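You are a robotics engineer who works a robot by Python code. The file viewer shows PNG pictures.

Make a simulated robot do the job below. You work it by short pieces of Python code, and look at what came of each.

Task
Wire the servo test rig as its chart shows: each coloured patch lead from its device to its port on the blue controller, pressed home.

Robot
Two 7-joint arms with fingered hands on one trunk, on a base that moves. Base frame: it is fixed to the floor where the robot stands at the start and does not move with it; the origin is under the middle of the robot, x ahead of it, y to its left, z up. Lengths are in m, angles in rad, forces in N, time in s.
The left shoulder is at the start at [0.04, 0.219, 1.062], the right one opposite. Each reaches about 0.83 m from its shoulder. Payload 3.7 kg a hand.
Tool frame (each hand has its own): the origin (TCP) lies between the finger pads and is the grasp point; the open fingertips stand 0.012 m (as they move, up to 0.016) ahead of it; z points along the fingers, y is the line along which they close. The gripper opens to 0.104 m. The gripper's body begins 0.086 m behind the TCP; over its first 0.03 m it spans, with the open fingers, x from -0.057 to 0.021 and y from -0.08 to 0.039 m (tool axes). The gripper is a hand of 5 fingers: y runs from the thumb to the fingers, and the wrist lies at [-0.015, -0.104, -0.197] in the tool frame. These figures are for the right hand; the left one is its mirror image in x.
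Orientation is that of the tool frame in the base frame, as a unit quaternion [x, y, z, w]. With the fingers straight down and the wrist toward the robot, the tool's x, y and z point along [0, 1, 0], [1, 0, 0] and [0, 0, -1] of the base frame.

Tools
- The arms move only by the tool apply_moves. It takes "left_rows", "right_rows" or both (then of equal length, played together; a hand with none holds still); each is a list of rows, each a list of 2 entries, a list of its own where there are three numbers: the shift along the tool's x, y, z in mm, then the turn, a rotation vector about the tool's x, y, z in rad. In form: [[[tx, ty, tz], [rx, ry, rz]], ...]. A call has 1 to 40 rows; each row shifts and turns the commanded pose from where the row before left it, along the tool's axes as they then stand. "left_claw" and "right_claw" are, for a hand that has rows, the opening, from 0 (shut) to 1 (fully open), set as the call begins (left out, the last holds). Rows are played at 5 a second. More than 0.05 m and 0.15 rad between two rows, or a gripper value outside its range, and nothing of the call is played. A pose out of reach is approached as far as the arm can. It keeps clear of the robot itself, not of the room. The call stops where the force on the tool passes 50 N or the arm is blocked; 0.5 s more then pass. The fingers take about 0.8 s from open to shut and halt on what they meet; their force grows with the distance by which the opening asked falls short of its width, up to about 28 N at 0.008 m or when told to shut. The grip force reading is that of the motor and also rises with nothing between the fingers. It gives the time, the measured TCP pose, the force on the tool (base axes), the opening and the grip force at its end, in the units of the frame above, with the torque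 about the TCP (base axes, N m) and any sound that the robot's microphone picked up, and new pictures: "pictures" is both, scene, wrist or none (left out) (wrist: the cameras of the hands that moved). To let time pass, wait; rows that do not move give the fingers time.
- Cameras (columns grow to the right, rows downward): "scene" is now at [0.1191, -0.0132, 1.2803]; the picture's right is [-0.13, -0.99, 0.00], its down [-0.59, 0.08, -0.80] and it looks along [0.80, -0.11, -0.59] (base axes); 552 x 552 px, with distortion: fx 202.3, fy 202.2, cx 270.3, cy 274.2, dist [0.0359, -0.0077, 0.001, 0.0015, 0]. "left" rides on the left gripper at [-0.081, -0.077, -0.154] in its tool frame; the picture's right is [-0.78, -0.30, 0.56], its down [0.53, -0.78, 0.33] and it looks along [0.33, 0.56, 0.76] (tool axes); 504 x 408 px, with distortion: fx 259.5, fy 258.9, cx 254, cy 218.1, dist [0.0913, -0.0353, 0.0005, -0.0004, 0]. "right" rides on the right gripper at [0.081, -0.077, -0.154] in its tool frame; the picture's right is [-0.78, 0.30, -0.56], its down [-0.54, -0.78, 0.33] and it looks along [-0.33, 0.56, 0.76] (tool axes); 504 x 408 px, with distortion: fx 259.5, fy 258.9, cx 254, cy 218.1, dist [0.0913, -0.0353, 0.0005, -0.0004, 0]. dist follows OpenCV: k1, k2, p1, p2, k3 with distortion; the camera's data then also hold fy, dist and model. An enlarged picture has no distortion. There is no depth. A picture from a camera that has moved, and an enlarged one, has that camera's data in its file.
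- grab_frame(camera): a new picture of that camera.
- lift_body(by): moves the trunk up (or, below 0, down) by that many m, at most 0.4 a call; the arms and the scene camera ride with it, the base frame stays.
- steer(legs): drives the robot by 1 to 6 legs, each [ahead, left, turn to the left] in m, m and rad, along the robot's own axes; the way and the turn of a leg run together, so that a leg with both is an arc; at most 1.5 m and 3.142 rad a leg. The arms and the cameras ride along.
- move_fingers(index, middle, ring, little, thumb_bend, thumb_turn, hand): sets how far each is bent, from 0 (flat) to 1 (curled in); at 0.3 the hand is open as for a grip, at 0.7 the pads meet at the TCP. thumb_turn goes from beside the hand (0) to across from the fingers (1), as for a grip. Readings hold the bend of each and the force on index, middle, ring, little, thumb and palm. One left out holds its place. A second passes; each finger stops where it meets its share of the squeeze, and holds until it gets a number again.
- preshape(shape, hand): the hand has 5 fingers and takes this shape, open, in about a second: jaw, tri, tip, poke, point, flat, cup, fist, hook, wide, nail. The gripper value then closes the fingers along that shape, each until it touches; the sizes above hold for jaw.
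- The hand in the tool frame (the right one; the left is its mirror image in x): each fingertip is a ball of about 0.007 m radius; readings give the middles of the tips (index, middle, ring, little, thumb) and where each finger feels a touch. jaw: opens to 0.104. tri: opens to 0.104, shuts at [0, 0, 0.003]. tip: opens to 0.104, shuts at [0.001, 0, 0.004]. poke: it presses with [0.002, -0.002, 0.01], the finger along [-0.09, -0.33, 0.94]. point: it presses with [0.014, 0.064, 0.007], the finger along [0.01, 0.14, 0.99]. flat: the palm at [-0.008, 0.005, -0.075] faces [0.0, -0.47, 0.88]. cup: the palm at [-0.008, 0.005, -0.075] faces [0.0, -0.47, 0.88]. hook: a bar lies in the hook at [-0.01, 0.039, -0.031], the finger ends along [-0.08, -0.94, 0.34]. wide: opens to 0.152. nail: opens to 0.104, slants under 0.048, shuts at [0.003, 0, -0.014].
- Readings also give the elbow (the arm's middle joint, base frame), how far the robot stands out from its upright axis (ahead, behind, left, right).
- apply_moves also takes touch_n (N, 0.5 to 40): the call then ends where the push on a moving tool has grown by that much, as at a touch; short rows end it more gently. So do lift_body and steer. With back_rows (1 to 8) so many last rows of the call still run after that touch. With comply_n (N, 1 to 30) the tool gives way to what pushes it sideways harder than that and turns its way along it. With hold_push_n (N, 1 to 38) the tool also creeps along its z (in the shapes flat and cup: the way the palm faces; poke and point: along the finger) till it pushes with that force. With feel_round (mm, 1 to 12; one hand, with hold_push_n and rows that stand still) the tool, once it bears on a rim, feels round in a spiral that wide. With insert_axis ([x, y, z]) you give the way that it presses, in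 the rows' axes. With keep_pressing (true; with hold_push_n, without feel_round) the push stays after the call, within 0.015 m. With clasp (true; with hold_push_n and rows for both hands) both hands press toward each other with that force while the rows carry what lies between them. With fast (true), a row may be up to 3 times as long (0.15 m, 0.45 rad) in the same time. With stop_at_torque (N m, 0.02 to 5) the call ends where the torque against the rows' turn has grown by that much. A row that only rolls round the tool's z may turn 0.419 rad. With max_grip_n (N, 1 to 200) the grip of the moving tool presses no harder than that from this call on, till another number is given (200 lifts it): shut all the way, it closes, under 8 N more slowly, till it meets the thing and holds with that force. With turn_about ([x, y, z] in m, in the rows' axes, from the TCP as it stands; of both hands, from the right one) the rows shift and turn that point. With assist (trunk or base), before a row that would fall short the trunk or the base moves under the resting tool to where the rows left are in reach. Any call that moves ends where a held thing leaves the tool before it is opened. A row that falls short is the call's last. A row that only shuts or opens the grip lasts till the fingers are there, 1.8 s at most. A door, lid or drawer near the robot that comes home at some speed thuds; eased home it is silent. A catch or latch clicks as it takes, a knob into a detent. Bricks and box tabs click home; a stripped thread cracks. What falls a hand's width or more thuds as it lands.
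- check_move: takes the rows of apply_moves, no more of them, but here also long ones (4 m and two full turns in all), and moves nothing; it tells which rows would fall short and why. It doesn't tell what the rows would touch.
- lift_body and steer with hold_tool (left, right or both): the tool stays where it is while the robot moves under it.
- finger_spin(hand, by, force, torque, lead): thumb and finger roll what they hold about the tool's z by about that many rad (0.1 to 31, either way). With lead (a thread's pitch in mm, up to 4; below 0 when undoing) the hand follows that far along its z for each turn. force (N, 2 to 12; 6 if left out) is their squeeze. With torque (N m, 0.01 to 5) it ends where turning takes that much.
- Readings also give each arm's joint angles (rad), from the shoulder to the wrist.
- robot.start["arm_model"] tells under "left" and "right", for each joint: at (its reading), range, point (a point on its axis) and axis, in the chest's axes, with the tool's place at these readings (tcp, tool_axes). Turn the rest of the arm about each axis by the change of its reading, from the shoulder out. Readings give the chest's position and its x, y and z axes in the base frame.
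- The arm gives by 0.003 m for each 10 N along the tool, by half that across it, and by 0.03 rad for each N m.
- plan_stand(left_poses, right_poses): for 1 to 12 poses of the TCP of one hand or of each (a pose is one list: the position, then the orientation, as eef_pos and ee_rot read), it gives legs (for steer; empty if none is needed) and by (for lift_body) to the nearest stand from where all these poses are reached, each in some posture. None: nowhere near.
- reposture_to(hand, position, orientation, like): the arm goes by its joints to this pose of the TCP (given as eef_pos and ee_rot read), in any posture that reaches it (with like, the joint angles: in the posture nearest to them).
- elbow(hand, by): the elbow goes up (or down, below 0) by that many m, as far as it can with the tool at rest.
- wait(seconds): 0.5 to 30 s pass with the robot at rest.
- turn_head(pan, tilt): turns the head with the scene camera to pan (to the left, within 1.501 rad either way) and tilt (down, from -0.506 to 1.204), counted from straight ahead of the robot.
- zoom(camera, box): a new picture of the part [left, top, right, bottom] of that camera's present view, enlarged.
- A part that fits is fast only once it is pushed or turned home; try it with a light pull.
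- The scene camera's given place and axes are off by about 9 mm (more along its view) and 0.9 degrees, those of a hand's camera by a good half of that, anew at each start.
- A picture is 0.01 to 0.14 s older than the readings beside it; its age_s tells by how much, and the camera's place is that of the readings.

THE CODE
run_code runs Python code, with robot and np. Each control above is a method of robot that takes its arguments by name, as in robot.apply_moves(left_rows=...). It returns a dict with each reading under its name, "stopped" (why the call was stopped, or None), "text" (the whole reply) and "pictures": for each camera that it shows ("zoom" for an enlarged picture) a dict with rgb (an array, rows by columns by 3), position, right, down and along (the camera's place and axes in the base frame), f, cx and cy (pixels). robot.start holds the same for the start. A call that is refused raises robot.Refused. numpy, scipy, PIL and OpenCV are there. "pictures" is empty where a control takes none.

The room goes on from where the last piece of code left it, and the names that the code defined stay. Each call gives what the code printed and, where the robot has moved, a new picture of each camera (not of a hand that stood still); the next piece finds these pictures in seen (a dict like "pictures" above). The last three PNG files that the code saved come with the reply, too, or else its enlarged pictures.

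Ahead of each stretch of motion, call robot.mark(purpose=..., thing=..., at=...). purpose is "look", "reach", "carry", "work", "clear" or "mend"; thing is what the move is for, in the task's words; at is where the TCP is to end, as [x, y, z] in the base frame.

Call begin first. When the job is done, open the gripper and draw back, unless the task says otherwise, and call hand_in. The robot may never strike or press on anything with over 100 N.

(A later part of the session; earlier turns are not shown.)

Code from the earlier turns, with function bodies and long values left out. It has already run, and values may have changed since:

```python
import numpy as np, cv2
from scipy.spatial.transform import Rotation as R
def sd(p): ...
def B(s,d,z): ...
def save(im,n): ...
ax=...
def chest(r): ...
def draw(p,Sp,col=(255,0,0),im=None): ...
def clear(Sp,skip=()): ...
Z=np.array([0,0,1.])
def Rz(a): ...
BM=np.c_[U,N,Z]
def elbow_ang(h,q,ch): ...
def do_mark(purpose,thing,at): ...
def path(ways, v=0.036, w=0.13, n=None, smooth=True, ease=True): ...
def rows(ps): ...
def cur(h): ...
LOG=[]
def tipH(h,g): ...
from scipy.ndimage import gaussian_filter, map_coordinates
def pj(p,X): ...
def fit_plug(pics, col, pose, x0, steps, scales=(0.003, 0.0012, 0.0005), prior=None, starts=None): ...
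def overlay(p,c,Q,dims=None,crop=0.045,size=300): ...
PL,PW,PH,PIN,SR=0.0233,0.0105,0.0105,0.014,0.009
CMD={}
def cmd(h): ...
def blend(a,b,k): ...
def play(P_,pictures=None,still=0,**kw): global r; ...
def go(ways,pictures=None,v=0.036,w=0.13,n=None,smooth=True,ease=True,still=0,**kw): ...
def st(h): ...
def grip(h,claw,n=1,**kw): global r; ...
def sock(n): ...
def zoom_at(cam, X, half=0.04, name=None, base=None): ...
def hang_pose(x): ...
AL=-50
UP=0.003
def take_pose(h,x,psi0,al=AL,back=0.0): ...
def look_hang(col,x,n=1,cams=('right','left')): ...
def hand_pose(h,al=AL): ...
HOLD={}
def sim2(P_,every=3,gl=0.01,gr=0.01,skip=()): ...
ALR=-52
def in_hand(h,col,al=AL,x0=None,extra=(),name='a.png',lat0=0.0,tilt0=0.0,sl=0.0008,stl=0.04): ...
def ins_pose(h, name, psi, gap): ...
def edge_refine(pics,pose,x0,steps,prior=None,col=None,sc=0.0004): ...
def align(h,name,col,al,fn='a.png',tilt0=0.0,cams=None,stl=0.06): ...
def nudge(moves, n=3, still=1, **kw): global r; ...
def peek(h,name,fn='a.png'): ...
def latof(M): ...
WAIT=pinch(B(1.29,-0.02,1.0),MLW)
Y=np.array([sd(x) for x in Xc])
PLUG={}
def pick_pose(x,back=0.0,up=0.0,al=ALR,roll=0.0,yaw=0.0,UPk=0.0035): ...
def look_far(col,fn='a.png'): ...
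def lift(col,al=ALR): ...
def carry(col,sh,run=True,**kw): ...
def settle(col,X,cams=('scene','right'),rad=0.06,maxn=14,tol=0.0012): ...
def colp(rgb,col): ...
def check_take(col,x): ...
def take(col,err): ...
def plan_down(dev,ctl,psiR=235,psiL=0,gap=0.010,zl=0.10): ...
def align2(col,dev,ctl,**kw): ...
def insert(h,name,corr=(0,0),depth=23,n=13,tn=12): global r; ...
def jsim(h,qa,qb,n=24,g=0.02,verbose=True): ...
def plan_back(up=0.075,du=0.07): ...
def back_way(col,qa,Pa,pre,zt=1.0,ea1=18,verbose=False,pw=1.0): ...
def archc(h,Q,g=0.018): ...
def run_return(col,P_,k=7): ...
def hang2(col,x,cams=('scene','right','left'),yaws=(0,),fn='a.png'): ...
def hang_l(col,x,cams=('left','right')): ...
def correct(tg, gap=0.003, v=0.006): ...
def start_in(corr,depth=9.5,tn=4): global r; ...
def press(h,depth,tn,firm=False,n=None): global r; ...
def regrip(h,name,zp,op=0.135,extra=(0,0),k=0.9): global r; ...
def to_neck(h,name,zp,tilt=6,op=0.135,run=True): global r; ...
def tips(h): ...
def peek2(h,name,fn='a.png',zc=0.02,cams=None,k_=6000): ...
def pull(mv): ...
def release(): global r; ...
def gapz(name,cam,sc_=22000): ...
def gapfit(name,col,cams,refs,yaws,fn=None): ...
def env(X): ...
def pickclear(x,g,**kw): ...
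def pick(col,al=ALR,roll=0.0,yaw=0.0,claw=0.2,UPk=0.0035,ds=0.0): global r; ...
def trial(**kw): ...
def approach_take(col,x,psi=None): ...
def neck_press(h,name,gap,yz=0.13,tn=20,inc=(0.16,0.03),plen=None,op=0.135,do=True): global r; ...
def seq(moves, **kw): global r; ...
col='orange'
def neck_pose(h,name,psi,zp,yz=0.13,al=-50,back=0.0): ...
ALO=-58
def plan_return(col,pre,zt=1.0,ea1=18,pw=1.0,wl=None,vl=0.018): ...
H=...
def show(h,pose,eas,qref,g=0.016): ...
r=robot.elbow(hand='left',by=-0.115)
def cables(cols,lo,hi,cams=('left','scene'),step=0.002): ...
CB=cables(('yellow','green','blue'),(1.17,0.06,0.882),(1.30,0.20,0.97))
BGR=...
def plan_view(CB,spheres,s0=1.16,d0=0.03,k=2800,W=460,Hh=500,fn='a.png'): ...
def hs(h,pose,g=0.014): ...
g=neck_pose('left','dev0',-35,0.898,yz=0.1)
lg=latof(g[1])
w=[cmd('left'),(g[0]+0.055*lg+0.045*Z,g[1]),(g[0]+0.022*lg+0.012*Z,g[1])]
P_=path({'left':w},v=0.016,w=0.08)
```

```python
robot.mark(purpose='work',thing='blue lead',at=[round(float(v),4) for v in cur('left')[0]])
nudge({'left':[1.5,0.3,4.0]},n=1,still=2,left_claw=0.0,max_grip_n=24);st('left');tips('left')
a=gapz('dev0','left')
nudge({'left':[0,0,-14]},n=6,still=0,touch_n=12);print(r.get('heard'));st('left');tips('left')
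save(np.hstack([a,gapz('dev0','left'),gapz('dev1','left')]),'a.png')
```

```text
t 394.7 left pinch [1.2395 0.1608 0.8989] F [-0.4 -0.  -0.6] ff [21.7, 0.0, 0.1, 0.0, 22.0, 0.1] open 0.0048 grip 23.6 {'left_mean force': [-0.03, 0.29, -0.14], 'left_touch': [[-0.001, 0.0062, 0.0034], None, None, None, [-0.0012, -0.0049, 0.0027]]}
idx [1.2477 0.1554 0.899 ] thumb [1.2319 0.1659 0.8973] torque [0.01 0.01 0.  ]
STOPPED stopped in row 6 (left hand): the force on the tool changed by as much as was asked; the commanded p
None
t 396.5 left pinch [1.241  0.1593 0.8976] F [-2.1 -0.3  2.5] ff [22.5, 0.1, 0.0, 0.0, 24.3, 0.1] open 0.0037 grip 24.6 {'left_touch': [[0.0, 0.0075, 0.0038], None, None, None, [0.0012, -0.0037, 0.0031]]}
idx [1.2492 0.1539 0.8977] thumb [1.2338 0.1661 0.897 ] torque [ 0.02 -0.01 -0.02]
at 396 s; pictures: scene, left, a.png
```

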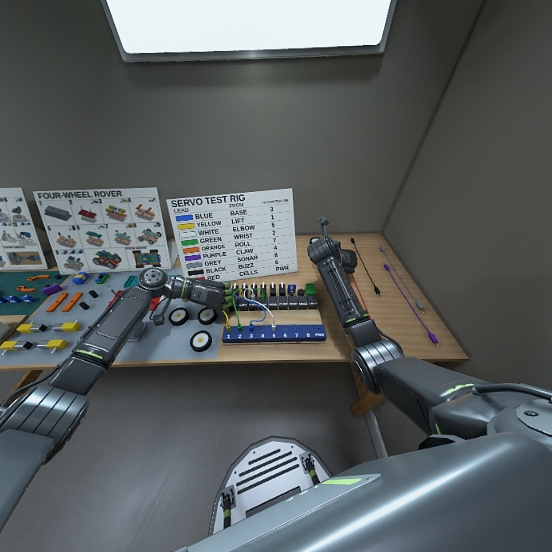

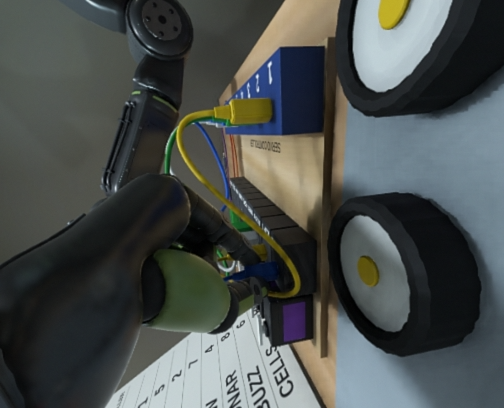

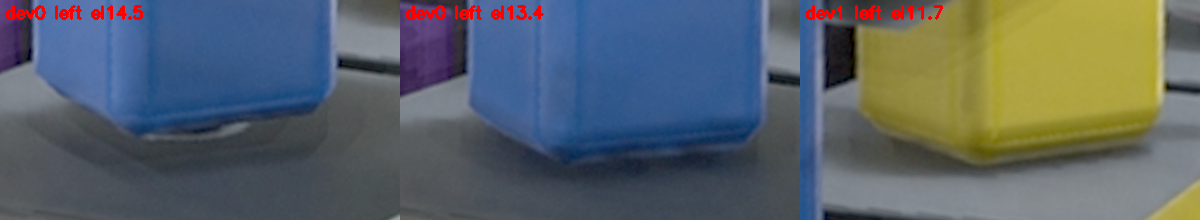

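```python
robot.mark(purpose='clear',thing='blue lead',at=[round(float(v),4) for v in WAIT[0]])
grip('left',0.17,n=2);CMD.pop('left',None);st('left')
pl,Ml=cur('left');lg=latof(Ml);mid=blend((pl+0.06*lg+0.06*Z,Ml),WAIT,0.45);mid=(mid[0]*[1,1,0]+0.995*Z,mid[1])
P_=path({'left':[(pl,Ml),(pl+0.022*lg+0.012*Z,Ml),(pl+0.052*lg+0.048*Z,Ml),mid,WAIT]},v=0.018,w=0.09);Q=sim2(P_,gl=0.017)
c=robot.check_move(left_rows=rows(P_['left']))['text'].split('\n')[0];print(c)
if c.startswith('every') and min(abs(q[5]) for q in Q['left'])>0.35:
    play(P_);st('left');print(r['left_joint angles'],elbow_ang('left',np.array(r['left_joint angles']),chest(r)))
    x1=np.array(PLUG[col]);x2=look_far(col);PLUG[col]=(x1+x2+[1.6059,0.3249,92.2])/3;print(PLUG[col])
    q=zoom_at('scene',B(1.30,0.11,0.9),0.11);save(cv2.resize(q['rgb'],(600,600)),'b.png')
```

```text
t 397.7 left pinch [1.2414 0.1607 0.897 ] F [-0.2 -0.8 -1.2] ff [0.1, 0.0, 0.0, 0.0, 0.0, 0.0] open 0.0189 grip 0.0 {'left_mean force': [-0.51, 0.48, 0.85]}
left 17 rows; end q [ 0.57  0.55 -0.93  2.47  0.61 -1.17 -0.75] elbow 48 min|q6| 0.92 {'table': (0.0383, 0, 0), 'dev': (0.008, 0, 0), 'servo': (0.0026, 0, 0), 'parts': (0.0259, 47, 3), 'plugs': (0.002, 0, 0), 'torso': (0.047, 47, 17), 'margin': (0.04, 0, 17)}
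every row is in reach
t 401.5 left pinch [ 1.2913 -0.0198  1.001 ] F [ 0.1  1.  -0.6] ff [0.1, 0.1, 0.0, 0.0, 0.1, 0.0] open 0.0189 grip 0.0 {}
[0.569, 0.536, -0.925, 2.463, 0.614, -1.185, -0.747] 46.74240037776752
orange was [ 1.6081  0.3269 94.6253] now [ 1.608   0.326  94.6412] 39
[ 1.6073  0.326  93.8221]
at 402 s; pictures: scene, left, a.png, b.png
```

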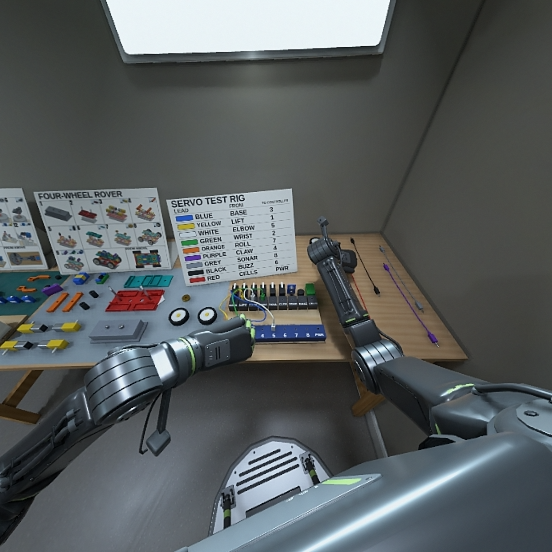

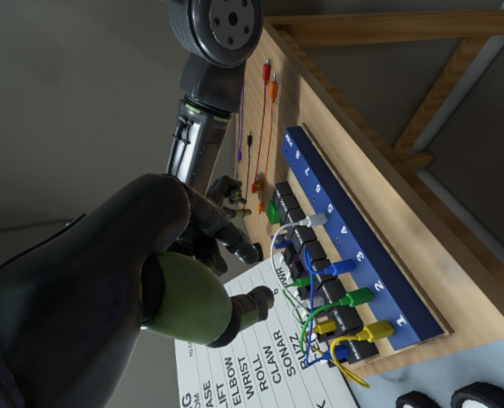

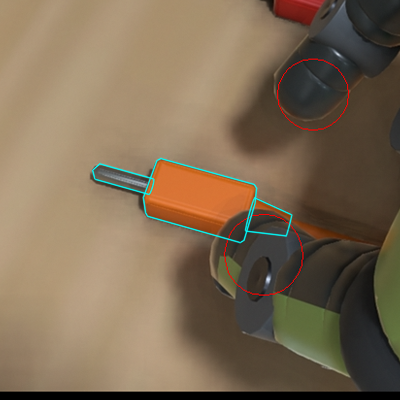

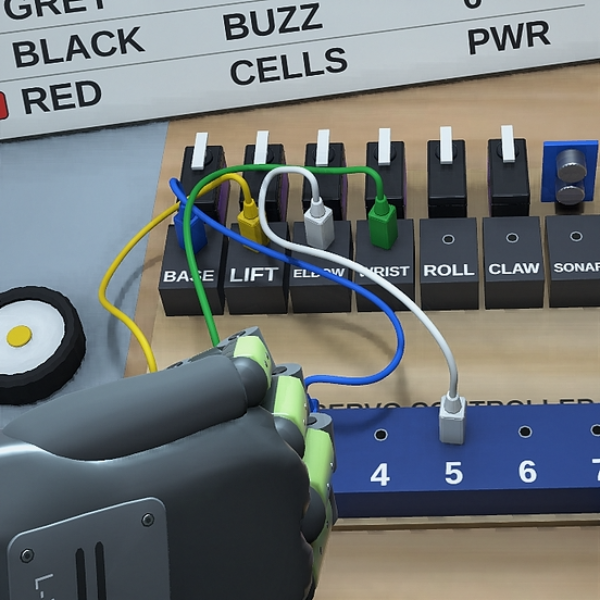

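```python
x=PLUG[col];c=pickclear(x,0.021,al=ALO);print(c)
if c.get('nut',(1,))[0]>0.004:
    do_mark('reach',col+' lead',pick_pose(x,al=ALO)[0])
    ok=pick(col,al=ALO)
    if ok and 0.002<r['right_opening']<0.012:
        do_mark('carry',col+' lead',cur('right')[0]+0.045*Z);lift(col,al=ALO)
```

```text
{'table': (0.003, 0), 'nut': (0.0065, 52)}
STOPPED stopped in row 6 (right hand): the force on the tool changed by as much as was asked; the 
t 405.5 right pinch [1.6068 0.3217 0.8609] F [-0.  -0.6  2.2] ff [0.0, 0.0, 0.0, 0.0, 1.9, 0.0] open 0.0212 grip 0.0 {'right_touch': [None, None, None, None, [-0.0055, -0.02, 0.0119]]}
t 407.2 right pinch [1.6073 0.3221 0.8586] F [0.2 0.3 0.3] ff [9.6, 0.0, 0.0, 0.0, 10.4, 0.0] open 0.0088 grip 11.2 {'right_mean force': [-0.23, 0.26, 1.61], 'right_touch': [[0.0015, 0.0058, 0.0029], None, None, None, [0.0004, -0.0049, 0.0029]]}
t 408.9 right pinch [1.6046 0.3151 0.9046] F [ 0.4 -0.5 -0.3] ff [9.1, 0.0, 0.0, 0.1, 9.1, 0.0] open 0.0096 grip 11.2 {'right_touch': [[0.0017, 0.0061, 0.0022], None, None, None, [0.0008, -0.0047, 0.0037]]}
in hand right mm [ 4.8 -0.7  2.6] deg [-1.5  0.3 -4. ] score 30 tip [1.6001 0.3453 0.902 ]
expected [3.8235 0.2462 2.3049]
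at 409 s; pictures: scene, right, a.png
```

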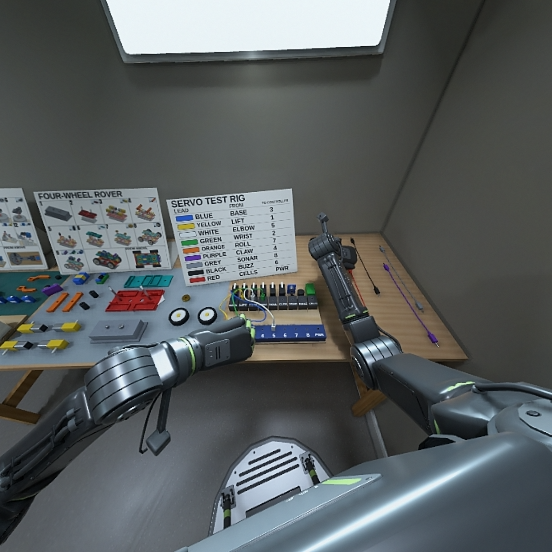

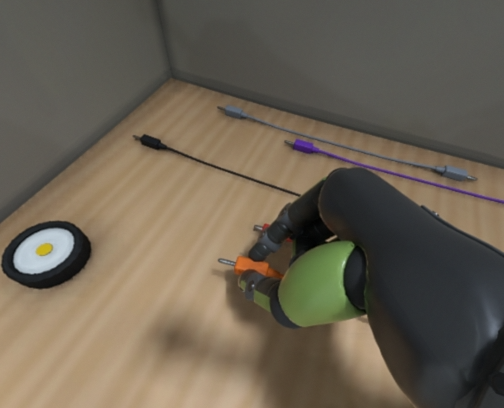

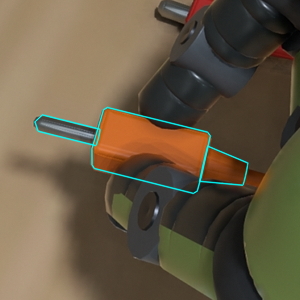

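```python
P_=carry(col,sh=1.42,run=True)
Xb=settle(col,B(1.393,0.137,1.017))
xb=look_hang(col,np.r_[sd(Xb),0,0,-25],1,('scene','right'))
xb2=hang2(col,xb,cams=('scene','right'))
```

```text
right 38 rows; end q [ 1.12  0.69 -0.18  2.01  1.65 -1.81 -1.72] elbow 30 min|q6| 1.59 {'table': (0.0475, 0, 0), 'nut': (0.0356, 12, 0), 'margin': (0.2, 0, 37)}
every row is in reach 38
t 416.7 right pinch [1.4205 0.1247 1.246 ] F [-0.   0.5  0.3] ff [9.3, 0.0, 0.1, 0.1, 9.1, 0.0] open 0.0086 grip 11.4 {'right_touch': [[0.0016, 0.0055, 0.0038], None, None, None, [0.0018, -0.0053, 0.0033]]}
[1.154, 0.792, -0.276, 2.007, 1.71, -1.698, -1.726] [1.7253 0.0028 1.1453]
settled after 5 [1.3932 0.1389 1.0164] 0.0008
hanging orange [  1.3932   0.14     1.0197   0.018   -0.0229 -29.1116] score 33
hang [  1.3933   0.1404   1.0193   0.0349  -0.0072 -35.1176] sc 79
at 421 s; pictures: scene, right, a.png
```

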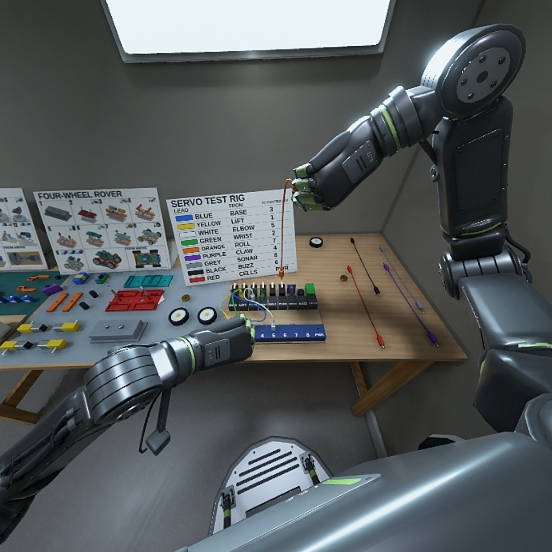

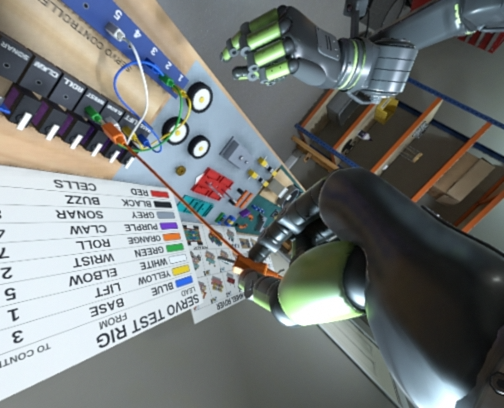

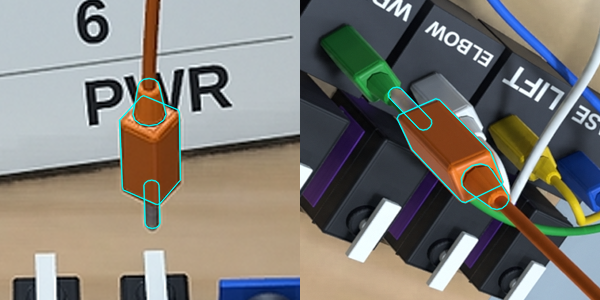

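```python
xb,err=approach_take(col,xb2+[0.0005,-0.0025,0.001,0,0,0],psi=-31)
```

```text
left 10 rows; end q [ 1.01  0.15 -0.99  1.52  1.5  -1.03 -1.68] elbow 49 min|q6| 1.00 {'torso': (0.049, 47, 0), 'margin': (0.05, 0, 0), 'err': (-0.0027, 0, 0)}
every row is in reach
left off by [ 0.0021  0.0022 -0.0013] 0.008
plug [  1.3942   0.1373   1.0215   0.0269  -0.0209 -34.7093] sc 73 err [-1.7 -2.7  2.5]
at 423 s; pictures: scene, left, a.png
```

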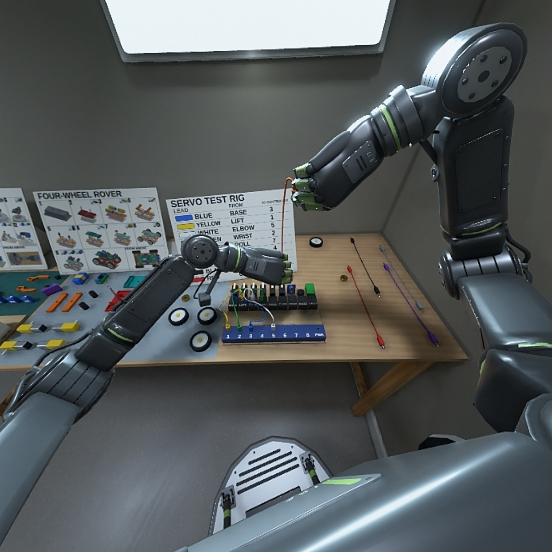

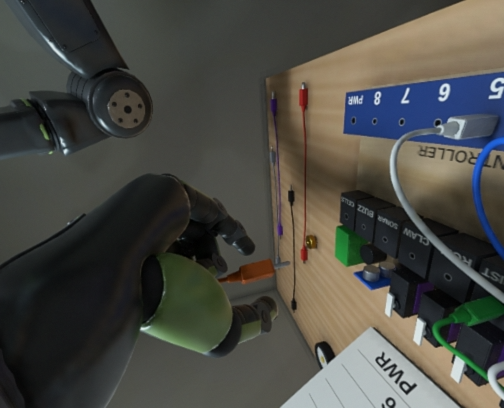

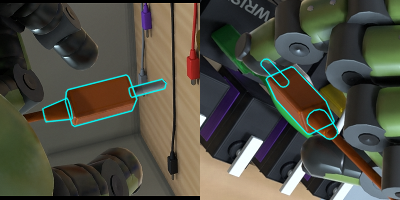

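```python
take(col,[-2.0,-3.0,3.0])
HOLD['right']=in_hand('right',col,ALO,x0=np.array([0.0048,-0.0005,0.003,0,0.03,-0.05]),lat0=0.003,tilt0=0.03,name='b.png')
for pl in(0,-10):
    P_=plan_down('dev4','ctl6',psiR=235,psiL=pl,gap=0.006)
p,M=ins_pose('right','dev4',235,-0.009);H=tipH('right',0.008);print(clear(np.c_[H[:,:3]@M.T+p,H[:,3]]),np.round([sd(p+M@v) for v in H[46:49,:3]],3),H[46:49,3])
```

```text
t 427.4 left pinch [1.3936 0.1368 1.024 ] F [-0.1  0.6  0.8] ff [0.0, 0.0, 0.1, 0.0, 0.1, 0.0] open 0.0046 grip 24.2 {'left_mean force': [0.02, 0.09, -0.01]}
in hand left mm [ 4.7 -5.4  0. ] deg [-0.  0.  0.] score 0 tip [1.39   0.1392 0.9935]
in hand right mm [ 4.4 -0.6  3.4] deg [-1.7  2.7 -0.1] score 21 tip [1.4267 0.1385 1.2199]
left 17 rows; end q [ 0.66  0.12 -1.28  1.92  0.28 -0.98 -0.62] elbow 43 min|q6| 0.98 {'torso': (0.028, 56, 10), 'ctl': (0.0291, 12, 17), 'plugs': (0.0378, 3, 17)}
right 17 rows; end q [ 0.33  0.57 -0.23  1.64  1.68 -1.27 -2.39] elbow 39 min|q6| 1.27 {'plugs': (0.0197, 12, 17), 'servo': (0.0176, 0, 17), 'dev': (0.0287, 0, 17), 'table': (0.0496, 47, 17)}
between arms (0.034, 1, 22, 17)
span [0.22, 0.2, 0.17, 0.15, 0.15, 0.15, 0.14, 0.13, 0.13] every row is in reach
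left 17 rows; end q [ 0.69  0.18 -1.25  1.9   0.54 -0.88 -0.87] elbow 45 min|q6| 0.88 {'torso': (0.041, 56, 10), 'ctl': (0.0291, 12, 17), 'plugs': (0.035, 3, 17)}
right 17 rows; end q [ 0.33  0.57 -0.23  1.64  1.68 -1.27 -2.39] elbow 39 min|q6| 1.27 {'plugs': (0.0197, 12, 17), 'servo': (0.0176, 0, 17), 'dev': (0.0287, 0, 17), 'table': (0.0496, 47, 17)}
between arms (0.032, 2, 22, 17)
span [0.22, 0.2, 0.17, 0.15, 0.15, 0.15, 0.14, 0.13, 0.13] every row is in reach
{'table': (0.0342, 47), 'ctl': (0.0474, 20), 'dev': (0.0133, 0), 'servo': (0.0091, 1), 'plugs': (0.0171, 12)} [[1.567 0.142 1.011]
 [1.574 0.113 0.907]
 [1.558 0.119 0.929]] [0.04  0.023 0.014]
at 431 s; pictures: scene, left, a.png, b.png
```

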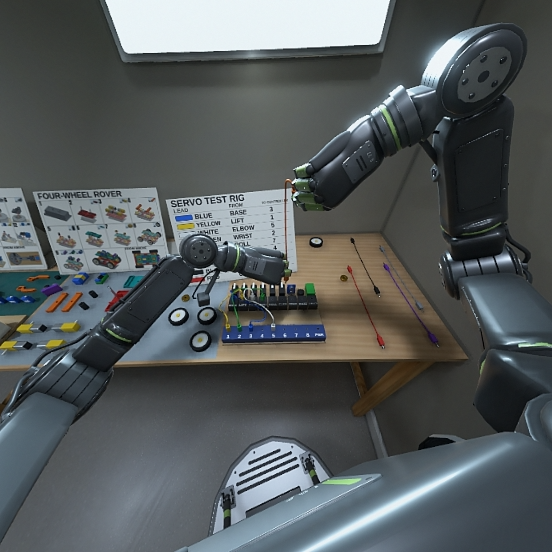

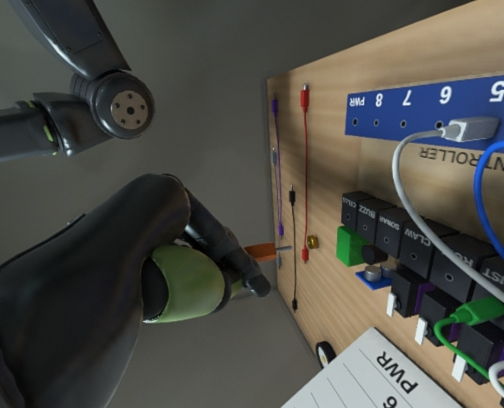

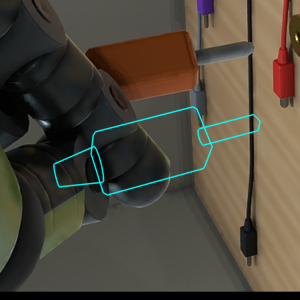

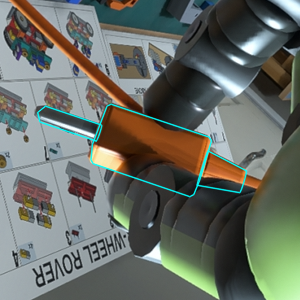

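```python
do_mark('mend',col+' lead',cur('left')[0])
ll=BM.T@latof(cur('left')[1])
seq({'left':[4*ll]*2+[[0,0,0]]*3},left_claw=0.32);st('left');tips('left')
Xb=settle(col,B(1.394,0.139,1.02),cams=('left','right'),rad=0.03)
o=[hang_l(col,np.r_[xb2[:3],xb2[3:]]) for i in range(2)]
save(np.hstack([o[0][2],o[1][2]]),'a.png')
```

```text
t 433.4 left pinch [1.3884 0.1309 1.0251] F [ 0.1 -0.4  0.1] ff [0.0, 0.0, 0.0, 0.0, 0.0, 0.0] open 0.0336 grip 0.1 {'left_mean force': [-0.07, 0.02, -0.1]}
idx [1.4084 0.119  1.0258] thumb [1.3666 0.1434 1.0242] torque [-0.02  0.06 -0.01]
settled after 2 [1.4034 0.1351 1.0189] 0.0023
plug [  1.3995   0.1364   1.016   -0.0702   0.023  -35.3736] sc 70 err [11.3  5.4 -6.1]
plug [  1.3995   0.1364   1.0161  -0.0708   0.0205 -36.1496] sc 70 err [11.4  5.4 -6. ]
at 435 s; pictures: scene, left, a.png
```

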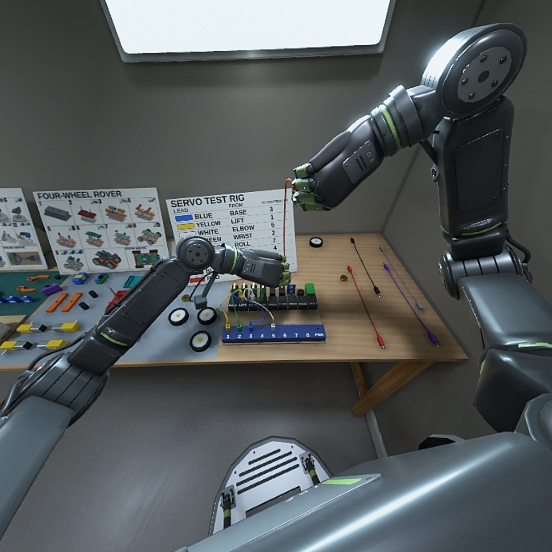

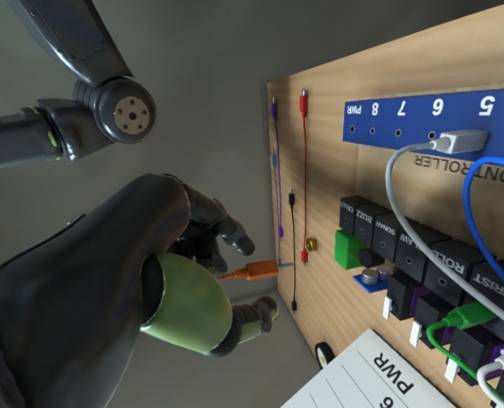

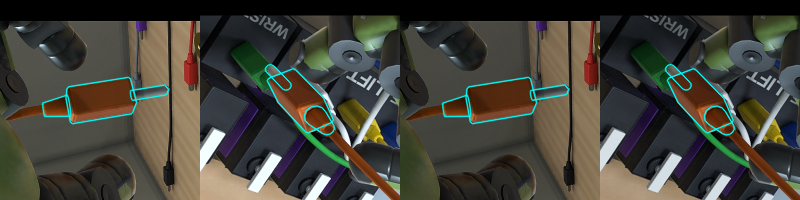

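```python
y=o[1][0];Xb=B(*y[:3]);p,M=cur('left');ims=[]
pics=[zoom_at(c,Xb+0.012*Z,0.045) for c in('left','right','scene')]
pr=lambda v:0.5*((v[3]/0.08)**2+(v[4]/0.08)**2)
y2,sc=fit_plug(pics[:2],col,hang_pose,y,[.002,.002,.002,.04,.04,8],scales=(0.001,0.0005),prior=pr);print(np.round(y2,4),sc)
y3,sc=edge_refine(pics[:2],hang_pose,y2,[.001,.001,.001,.03,.03,4],pr,col);print(np.round(y3,4),sc)
for q in pics:
    q2=dict(q,rgb=draw(q,[np.r_[p+M@r['left_fingertips'][k],0.007] for k in(0,4)]));ims.append(overlay(q2,*hang_pose(y3),crop=0.05,size=400))
save(np.hstack(ims),'a.png');st('right')
```

```text
[  1.3995   0.1366   1.016   -0.081    0.0402 -37.1525] 26.36045401233464
[  1.3997   0.1364   1.0161  -0.0662   0.0245 -38.4528] 71.97994931700235
t 433.4 right pinch [1.4206 0.1246 1.2457] F [-0.6  0.8 -0.5] ff [9.4, 0.0, 0.1, 0.0, 9.3, 0.1] open 0.0106 grip 11.1 {'right_mean force': [-0.21, -0.09, -0.01], 'right_touch': [[0.002, 0.0063, 0.003], None, None, None, [0.0005, -0.0044, 0.0026]]}
at 435 s; pictures: a.png
```

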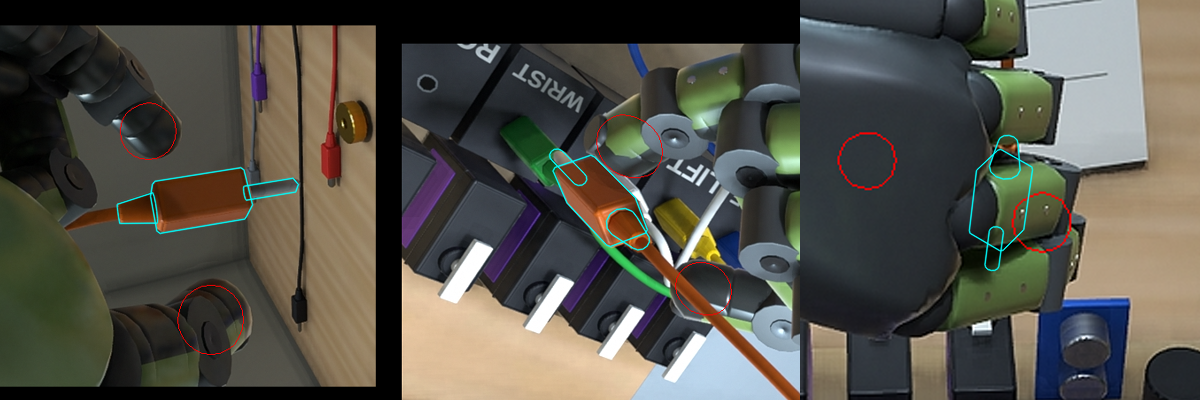

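```python
yt=np.array(y3);yt[3:5]*=0.5;yt[5]=-36;yt[2]+=0.001
w2=take_pose('left',yt,-36);CMD.pop('left',None)
do_mark('mend',col+' lead',w2[0]);go({'left':[w2]},v=0.006,still=1)
y,err,im=hang_l(col,y3)
def take_view(y):
    Xb=B(*y[:3]);p,M=cur('left');ims=[]
    for c in('left','right'):
        q=zoom_at(c,Xb+0.008*Z,0.04);q2=dict(q,rgb=draw(q,[np.r_[p+M@r['left_fingertips'][k],0.007] for k in(0,4)]));ims.append(overlay(q2,*hang_pose(y),crop=0.042,size=360))
    save(np.hstack(ims),'a.png');c,Q=hang_pose(y);ft=np.array(r['left_fingertips']);mid=p+M@(ft[0]+ft[4])/2;e=c-Q[:,0]*UP-mid
    print('from the tips\' middle: along y %.1f, ahead %.1f, up %.1f'%(1000*e@M[:,1],-1000*e@latof(M),1000*e[2]))
take_view(y)
```

```text
plug [  1.3991   0.1363   1.0172  -0.0755   0.0169 -39.29  ] sc 79 err [-1.5 -0.8  1.3]
from the tips' middle: along y 0.1, ahead -1.3, up 1.4
at 436 s; pictures: scene, left, a.png
```

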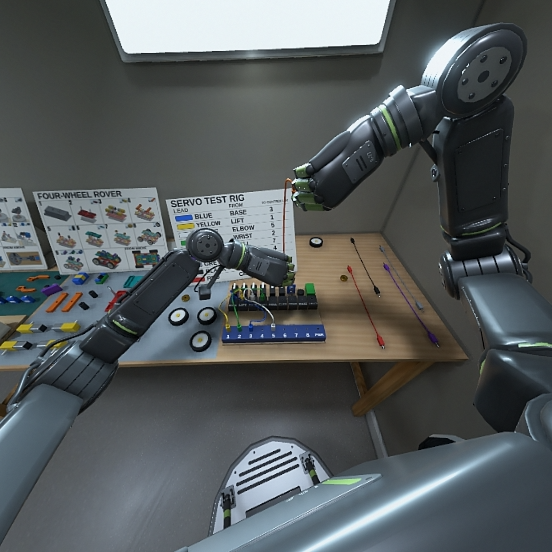

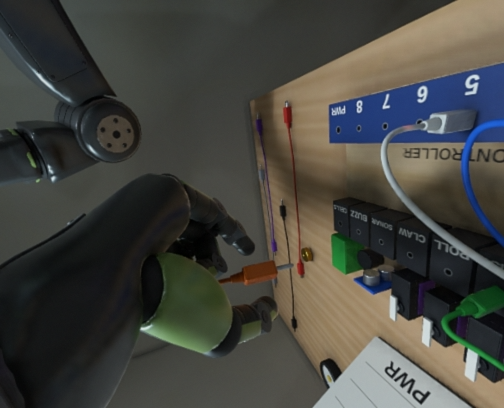

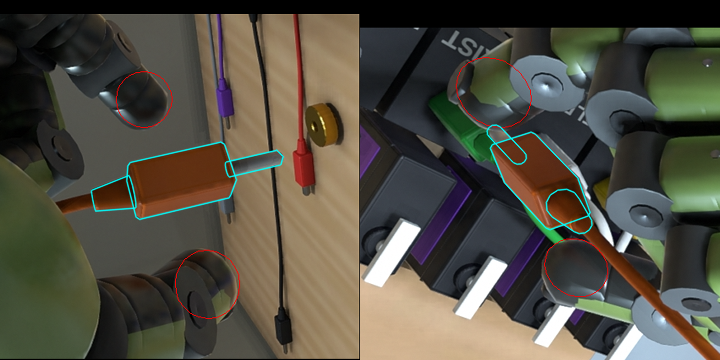

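```python
def take2(col):
    grip('left',0.0,n=6,max_grip_n=7);st('left');tips('left')
    ff=r['left_finger forces']
    if min(ff[0],ff[4])<2.5: return False
    HOLD['left']=in_hand('left',col,AL,name='a.png');return True
ok=take2(col)
```

```text
t 438.6 left pinch [1.4005 0.137  1.0189] F [0.2 0.2 0.1] ff [6.6, 0.0, 0.0, 0.0, 6.7, 0.0] open 0.0062 grip 6.8 {'left_mean force': [-0.04, 0.12, -0.06], 'left_touch': [[-0.0019, 0.004, 0.0041], None, None, None, [-0.001, -0.0074, 0.0038]]}
idx [1.4073 0.1304 1.0165] thumb [1.391  0.1439 1.0184] torque [-0.02  0.04  0.  ]
in hand left mm [ 2.9 -0.8 -0.2] deg [ 7.1 -0.7 -5. ] score 37 tip [1.3973 0.1392 0.9905]
at 440 s; pictures: scene, left, a.png
```

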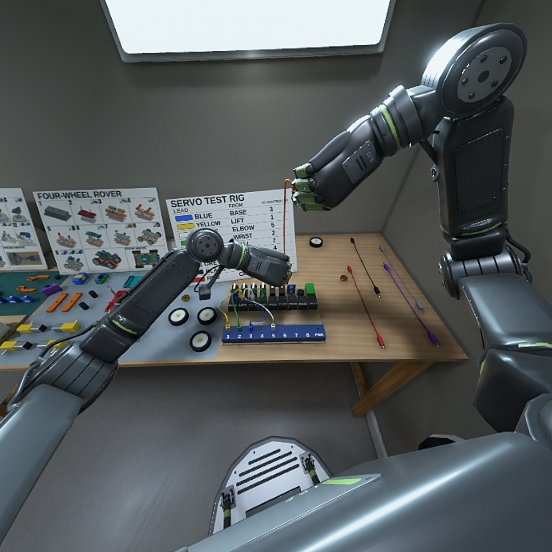

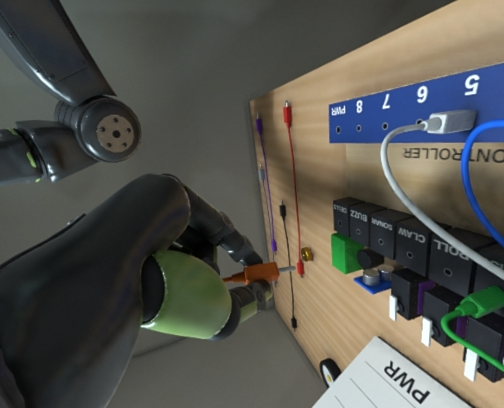

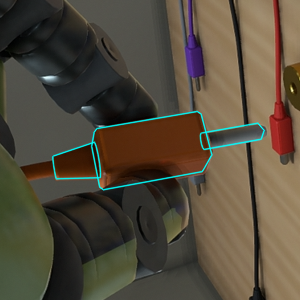

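```python
grip('left',0.0,n=2,max_grip_n=22);st('left');tips('left');st('right')
ff=r['left_finger forces']
if min(ff[0],ff[4])>10:
    HOLD['left']=in_hand('left',col,AL,name='a.png')
    HOLD['right']=in_hand('right',col,ALO,x0=np.array([0.0048,-0.0005,0.0034,0,0.04,-0.02]),lat0=0.0034,tilt0=0.05,name='b.png')
    P_=plan_down('dev4','ctl6',psiR=235,psiL=-5,gap=0.007)
```

```text
t 440.4 left pinch [1.4005 0.137  1.0189] F [ 0.3 -0.8  0.9] ff [20.9, 0.1, 0.1, 0.1, 20.9, 0.0] open 0.0045 grip 21.9 {'left_mean force': [-0.02, 0.44, 0.18], 'left_touch': [[-0.001, 0.0052, 0.0039], None, None, None, [-0.0011, -0.0063, 0.0023]]}
idx [1.4067 0.1321 1.0172] thumb [1.3905 0.1417 1.0192] torque [ 0.05 -0.01 -0.02]
t 440.4 right pinch [1.4205 0.1245 1.2458] F [-0.2 -0.2 -0.5] ff [9.5, 0.1, 0.0, 0.0, 9.5, 0.1] open 0.0106 grip 10.9 {'right_mean force': [0.12, -0.18, -0.16], 'right_touch': [[0.0009, 0.0056, 0.0027], None, None, None, [0.0015, -0.0055, 0.0033]]}
in hand left mm [ 2.7 -0.5 -0. ] deg [ 2.1  0.7 -4.2] score 36 tip [1.398  0.139  0.9906]
in hand right mm [ 4.7 -0.3  3.6] deg [-1.6  3.7  2.3] score 21 tip [1.4263 0.1375 1.219 ]
left 17 rows; end q [ 0.62  0.17 -1.22  1.92  0.39 -0.88 -0.72] elbow 41 min|q6| 0.88 {'torso': (0.035, 56, 10), 'plugs': (0.0307, 3, 17), 'ctl': (0.0268, 0, 17)}
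right 17 rows; end q [ 0.32  0.58 -0.23  1.66  1.66 -1.25 -2.41] elbow 40 min|q6| 1.25 {'plugs': (0.0203, 12, 17), 'servo': (0.019, 0, 17), 'dev': (0.0296, 12, 17)}
between arms (0.032, 1, 22, 17)
span [0.23, 0.2, 0.17, 0.15, 0.15, 0.15, 0.14, 0.13, 0.12] every row is in reach
at 440 s; pictures: scene, a.png, b.png
```

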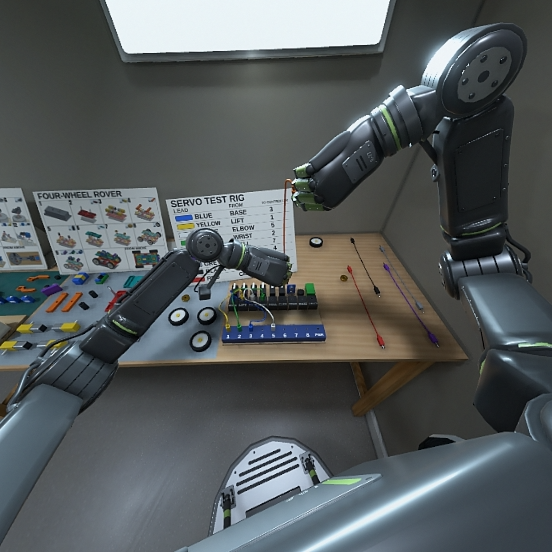

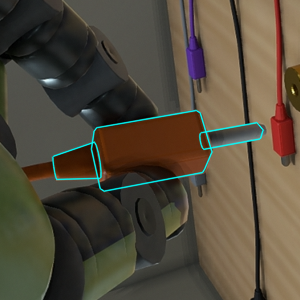

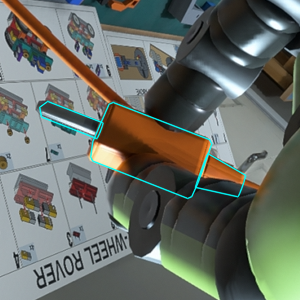

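```python
def refine_hold(h,col,al):
    f,Q0=hand_pose(h,al);p,M=cur(h);pics=[zoom_at(h,p+M@[0,0,0.003],0.04)]
    c,Q=HOLD[h];x0=np.r_[Q0.T@(c-[0,0,0.003]),R.from_matrix(Q0.T@Q).as_rotvec()];ft=np.array(r[h+'_fingertips']);ym=(ft[0,1]+ft[4,1])/2
    lat=0.0042 if h=='right' else x0[2]+0.0008
    pr=lambda x:0.5*(((x[1]-ym)/0.001)**2+((x[2]-lat)/0.0007)**2+((x[0]-x0[0])/0.002)**2+(x[3]/0.15)**2+((x[4]-(0.07 if h=='right' else 0))/0.04)**2+((x[5]-x0[5])/0.06)**2)
    x,_=edge_refine(pics,f,x0,[.002,.002,.002,.1,.06,.06],pr,col,0.0009);x,sc=edge_refine(pics,f,x,[.001,.001,.001,.06,.03,.03],pr,col,0.0004)
    c,Q=f(x);HOLD[h]=(M.T@(c-p),M.T@Q);print('refined',h,np.round(x[:3]*1000,1),np.round(np.degrees(x[3:]),1),round(sc));return overlay(pics[0],c,Q,crop=0.036,size=260)
im=np.hstack([refine_hold('left',col,AL),refine_hold('right',col,ALO)]);save(im,'b.png')
P_=plan_down('dev4','ctl6',psiR=235,psiL=-5,gap=0.0065)
do_mark('carry',col+' lead',P_['right'][-1][0]);play(P_,still=1);st('left');st('right')
def align2(col,dev,ctl,alr=ALR,**kw):
    a=align('left',ctl,col,AL,None,**kw);b=align('right',dev,col,alr,None,**kw);save(np.vstack([a,b]),'a.png')
align2(col,'dev4','ctl6',ALO)
```

```text
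refined left [ 2.6 -0.8  0.8] [ 2.3  0.5 -4.3] 85
refined right [ 4.9 -0.1  3.8] [-0.8  5.2  2. ] 73
left 17 rows; end q [ 0.61  0.17 -1.22  1.92  0.38 -0.87 -0.72] elbow 41 min|q6| 0.87 {'torso': (0.035, 56, 10), 'plugs': (0.0307, 3, 17), 'ctl': (0.0261, 0, 17)}
right 17 rows; end q [ 0.31  0.57 -0.22  1.64  1.68 -1.26 -2.45] elbow 39 min|q6| 1.26 {'plugs': (0.0207, 12, 17), 'servo': (0.0185, 0, 17), 'dev': (0.0292, 12, 17), 'table': (0.0453, 47, 17)}
between arms (0.03, 1, 22, 17)
span [0.23, 0.2, 0.17, 0.15, 0.15, 0.15, 0.14, 0.13, 0.12] every row is in reach
left off by [ 0.0006  0.0004 -0.002 ] 0.006
t 444.2 left pinch [1.4332 0.0537 0.913 ] F [-0.3 -0.4 -0.5] ff [20.5, 0.0, 0.0, 0.0, 20.5, 0.1] open 0.0045 grip 22.0 {'left_touch': [[-0.0006, 0.0046, 0.0044], None, None, None, [-0.0005, -0.0063, 0.0032]]}
t 444.2 right pinch [1.3734 0.158  0.9159] F [-0.3  0.  -0.3] ff [9.5, 0.0, 0.1, 0.0, 9.4, 0.1] open 0.0106 grip 10.9 {'right_touch': [[0.001, 0.0065, 0.003], None, None, None, [0.0009, -0.0048, 0.0024]]}
left ctl6 [('left', [-0.4, 0.0], 1.39), ('right', [-0.8, 0.1], 0.86)] hand mm [ 3.1 -2.2  2.5] deg [ 1.3 -0.8 -4. ] sc 90 | tip-socket mm [-0.7 -1.8  4. ] axis [ 0.005 -0.024]
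right dev4 [('right', [-0.6, 0.5], 0.88), ('left', [-0.3, -0.3], 1.07)] hand mm [4.7 0.7 4.5] deg [-3.3  9.7  0.2] sc 68 | tip-socket mm [ 2.9 -0.7  6.2] axis [ 0.083 -0.016]
at 444 s; pictures: scene, right, left, b.png, a.png
```

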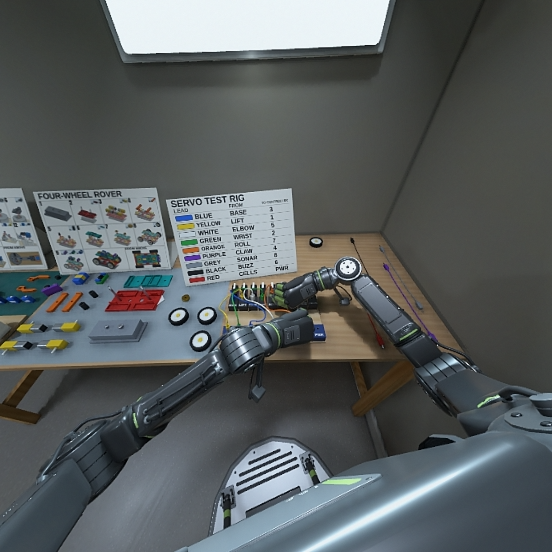

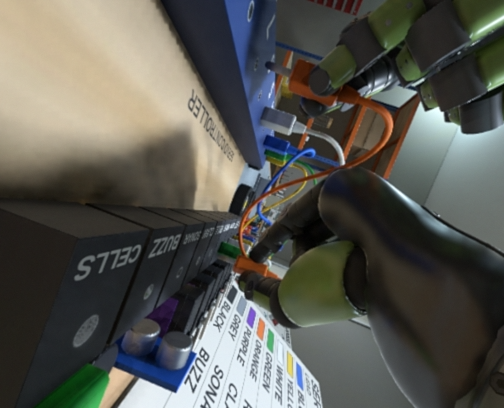

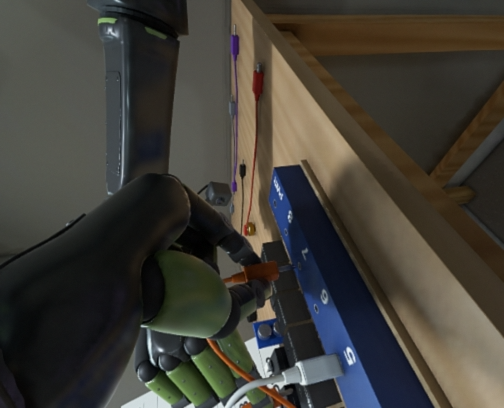

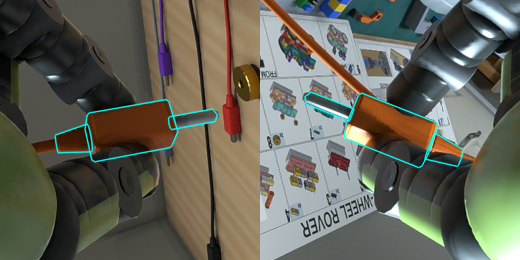

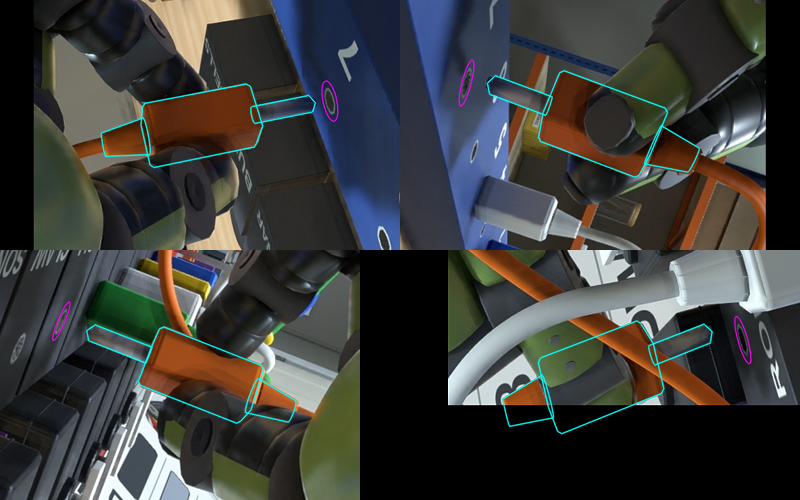

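```python
def correct(tg,gap=0.002,v=0.006,k=1.0):
    w={}
    for h,(name,psi) in tg.items():
        p,M=cur(h);c,Q=HOLD[h];tip=c+Q[:,0]*(PL/2+PIN);ax=np.cross(M@Q[:,0],-Z);Mt=R.from_rotvec(k*ax).as_matrix()@M if np.linalg.norm(ax)>0.015 else M
        pt=sock(name)+gap*Z-Mt@tip;c_=cmd(h);w[h]=[(c_[0]+(pt-p),Mt@M.T@c_[1])]
        H=tipH(h,0.008);print(h,'clear at depth',{k_:v_ for k_,v_ in clear(np.c_[H[:,:3]@Mt.T+pt-0.011*Z,H[:,3]]).items() if v_[0]<0.025})
    go(w,v=v,still=1)
def peeks(dev,ctl): save(np.hstack([peek('right',dev,None),peek('left',ctl,None)]),'b.png')
correct({'left':('ctl6',0),'right':('dev4',235)},gap=0.002,k=0.7)
align2(col,'dev4','ctl6',ALO);peeks('dev4','ctl6')
```

```text
left clear at depth {'ctl': (0.0121, 0)}
right clear at depth {'table': (0.0164, 47), 'dev': (0.0131, 12), 'servo': (0.0086, 1), 'plugs': (0.0184, 12)}
left ctl6 [('left', [-1.1, -0.3], 1.38), ('right', [0.0, -0.0], 0.38)] hand mm [ 4.2 -2.4  2.7] deg [ 2.1 -0.8 -3.9] sc 87 | tip-socket mm [-0.  -0.4  3.2] axis [ 0.006 -0.01 ]
right dev4 [('right', [0.2, 0.9], 0.48), ('left', [3.5, -1.3], 1.03)] hand mm [4.9 0.2 3.9] deg [-3.   9.1  0.6] sc 56 | tip-socket mm [ 1.2 -0.5  1.9] axis [ 0.017 -0.007]
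at 445 s; pictures: scene, right, a.png, b.png
```

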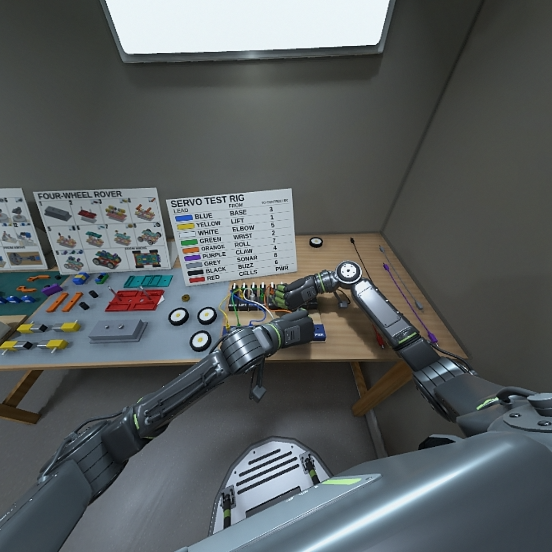

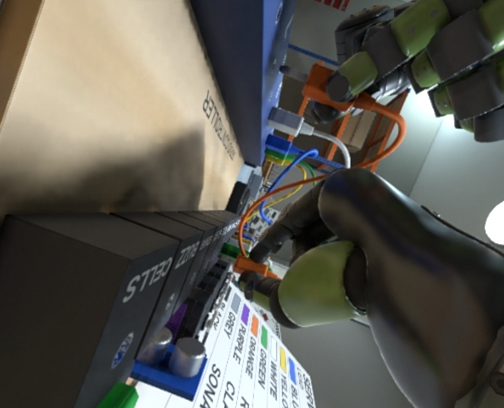

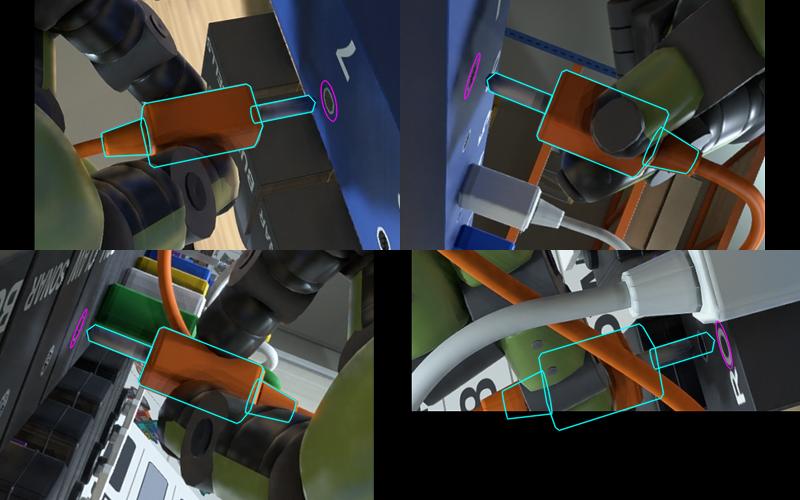

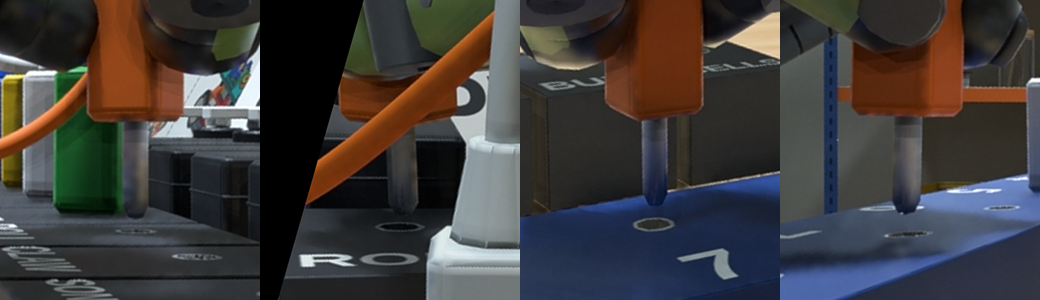

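```python
def start_in(corr,tn=4.5):
    global r
    a={}
    for h,cv in corr.items():
        M=cur(h)[1];T=lambda v:[[float(x) for x in M.T@BM@np.array(v,float)],[0,0,0]];a[h+'_rows']=[T([cv[0],cv[1],-0.7])]+[T([0,0,-(cv[2]-0.7)/4])]*4;CMD.pop(h,None)
    do_mark('work',col+' lead',cur('right')[0]-0.010*Z)
    r=robot.apply_moves(**a,touch_n=tn);LOG.append(r);print('stopped',r['stopped'] and r['stopped'][:40],r.get('heard'))
    for h in corr: st(h);tips(h)
start_in({'left':(-0.1,0.45,11.2),'right':(-0.7,0,10)})
peeks('dev4','ctl6')
```

```text
stopped None None
t 446.3 left pinch [1.4349 0.0544 0.9036] F [ 1.5 -0.1  2. ] ff [21.0, 0.0, 0.1, 0.0, 20.6, 0.1] open 0.0045 grip 22.0 {'left_touch': [[-0.0006, 0.0045, 0.0043], None, None, None, [0.0001, -0.0067, 0.0034]]}
idx [1.4429 0.0537 0.9027] thumb [1.4236 0.0552 0.9027] torque [-0.04  0.02 -0.02]
t 446.3 right pinch [1.3713 0.1568 0.9026] F [-0.9  0.5  2.3] ff [13.3, 0.0, 0.0, 0.1, 13.2, 0.0] open 0.009 grip 22.2 {'right_touch': [[0.0008, 0.0052, 0.0032], None, None, None, [0.0002, -0.0045, 0.0031]]}
idx [1.3662 0.1479 0.9022] thumb [1.3782 0.1645 0.9036] torque [-0.03 -0.05  0.04]
at 446 s; pictures: scene, right, left, b.png
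```

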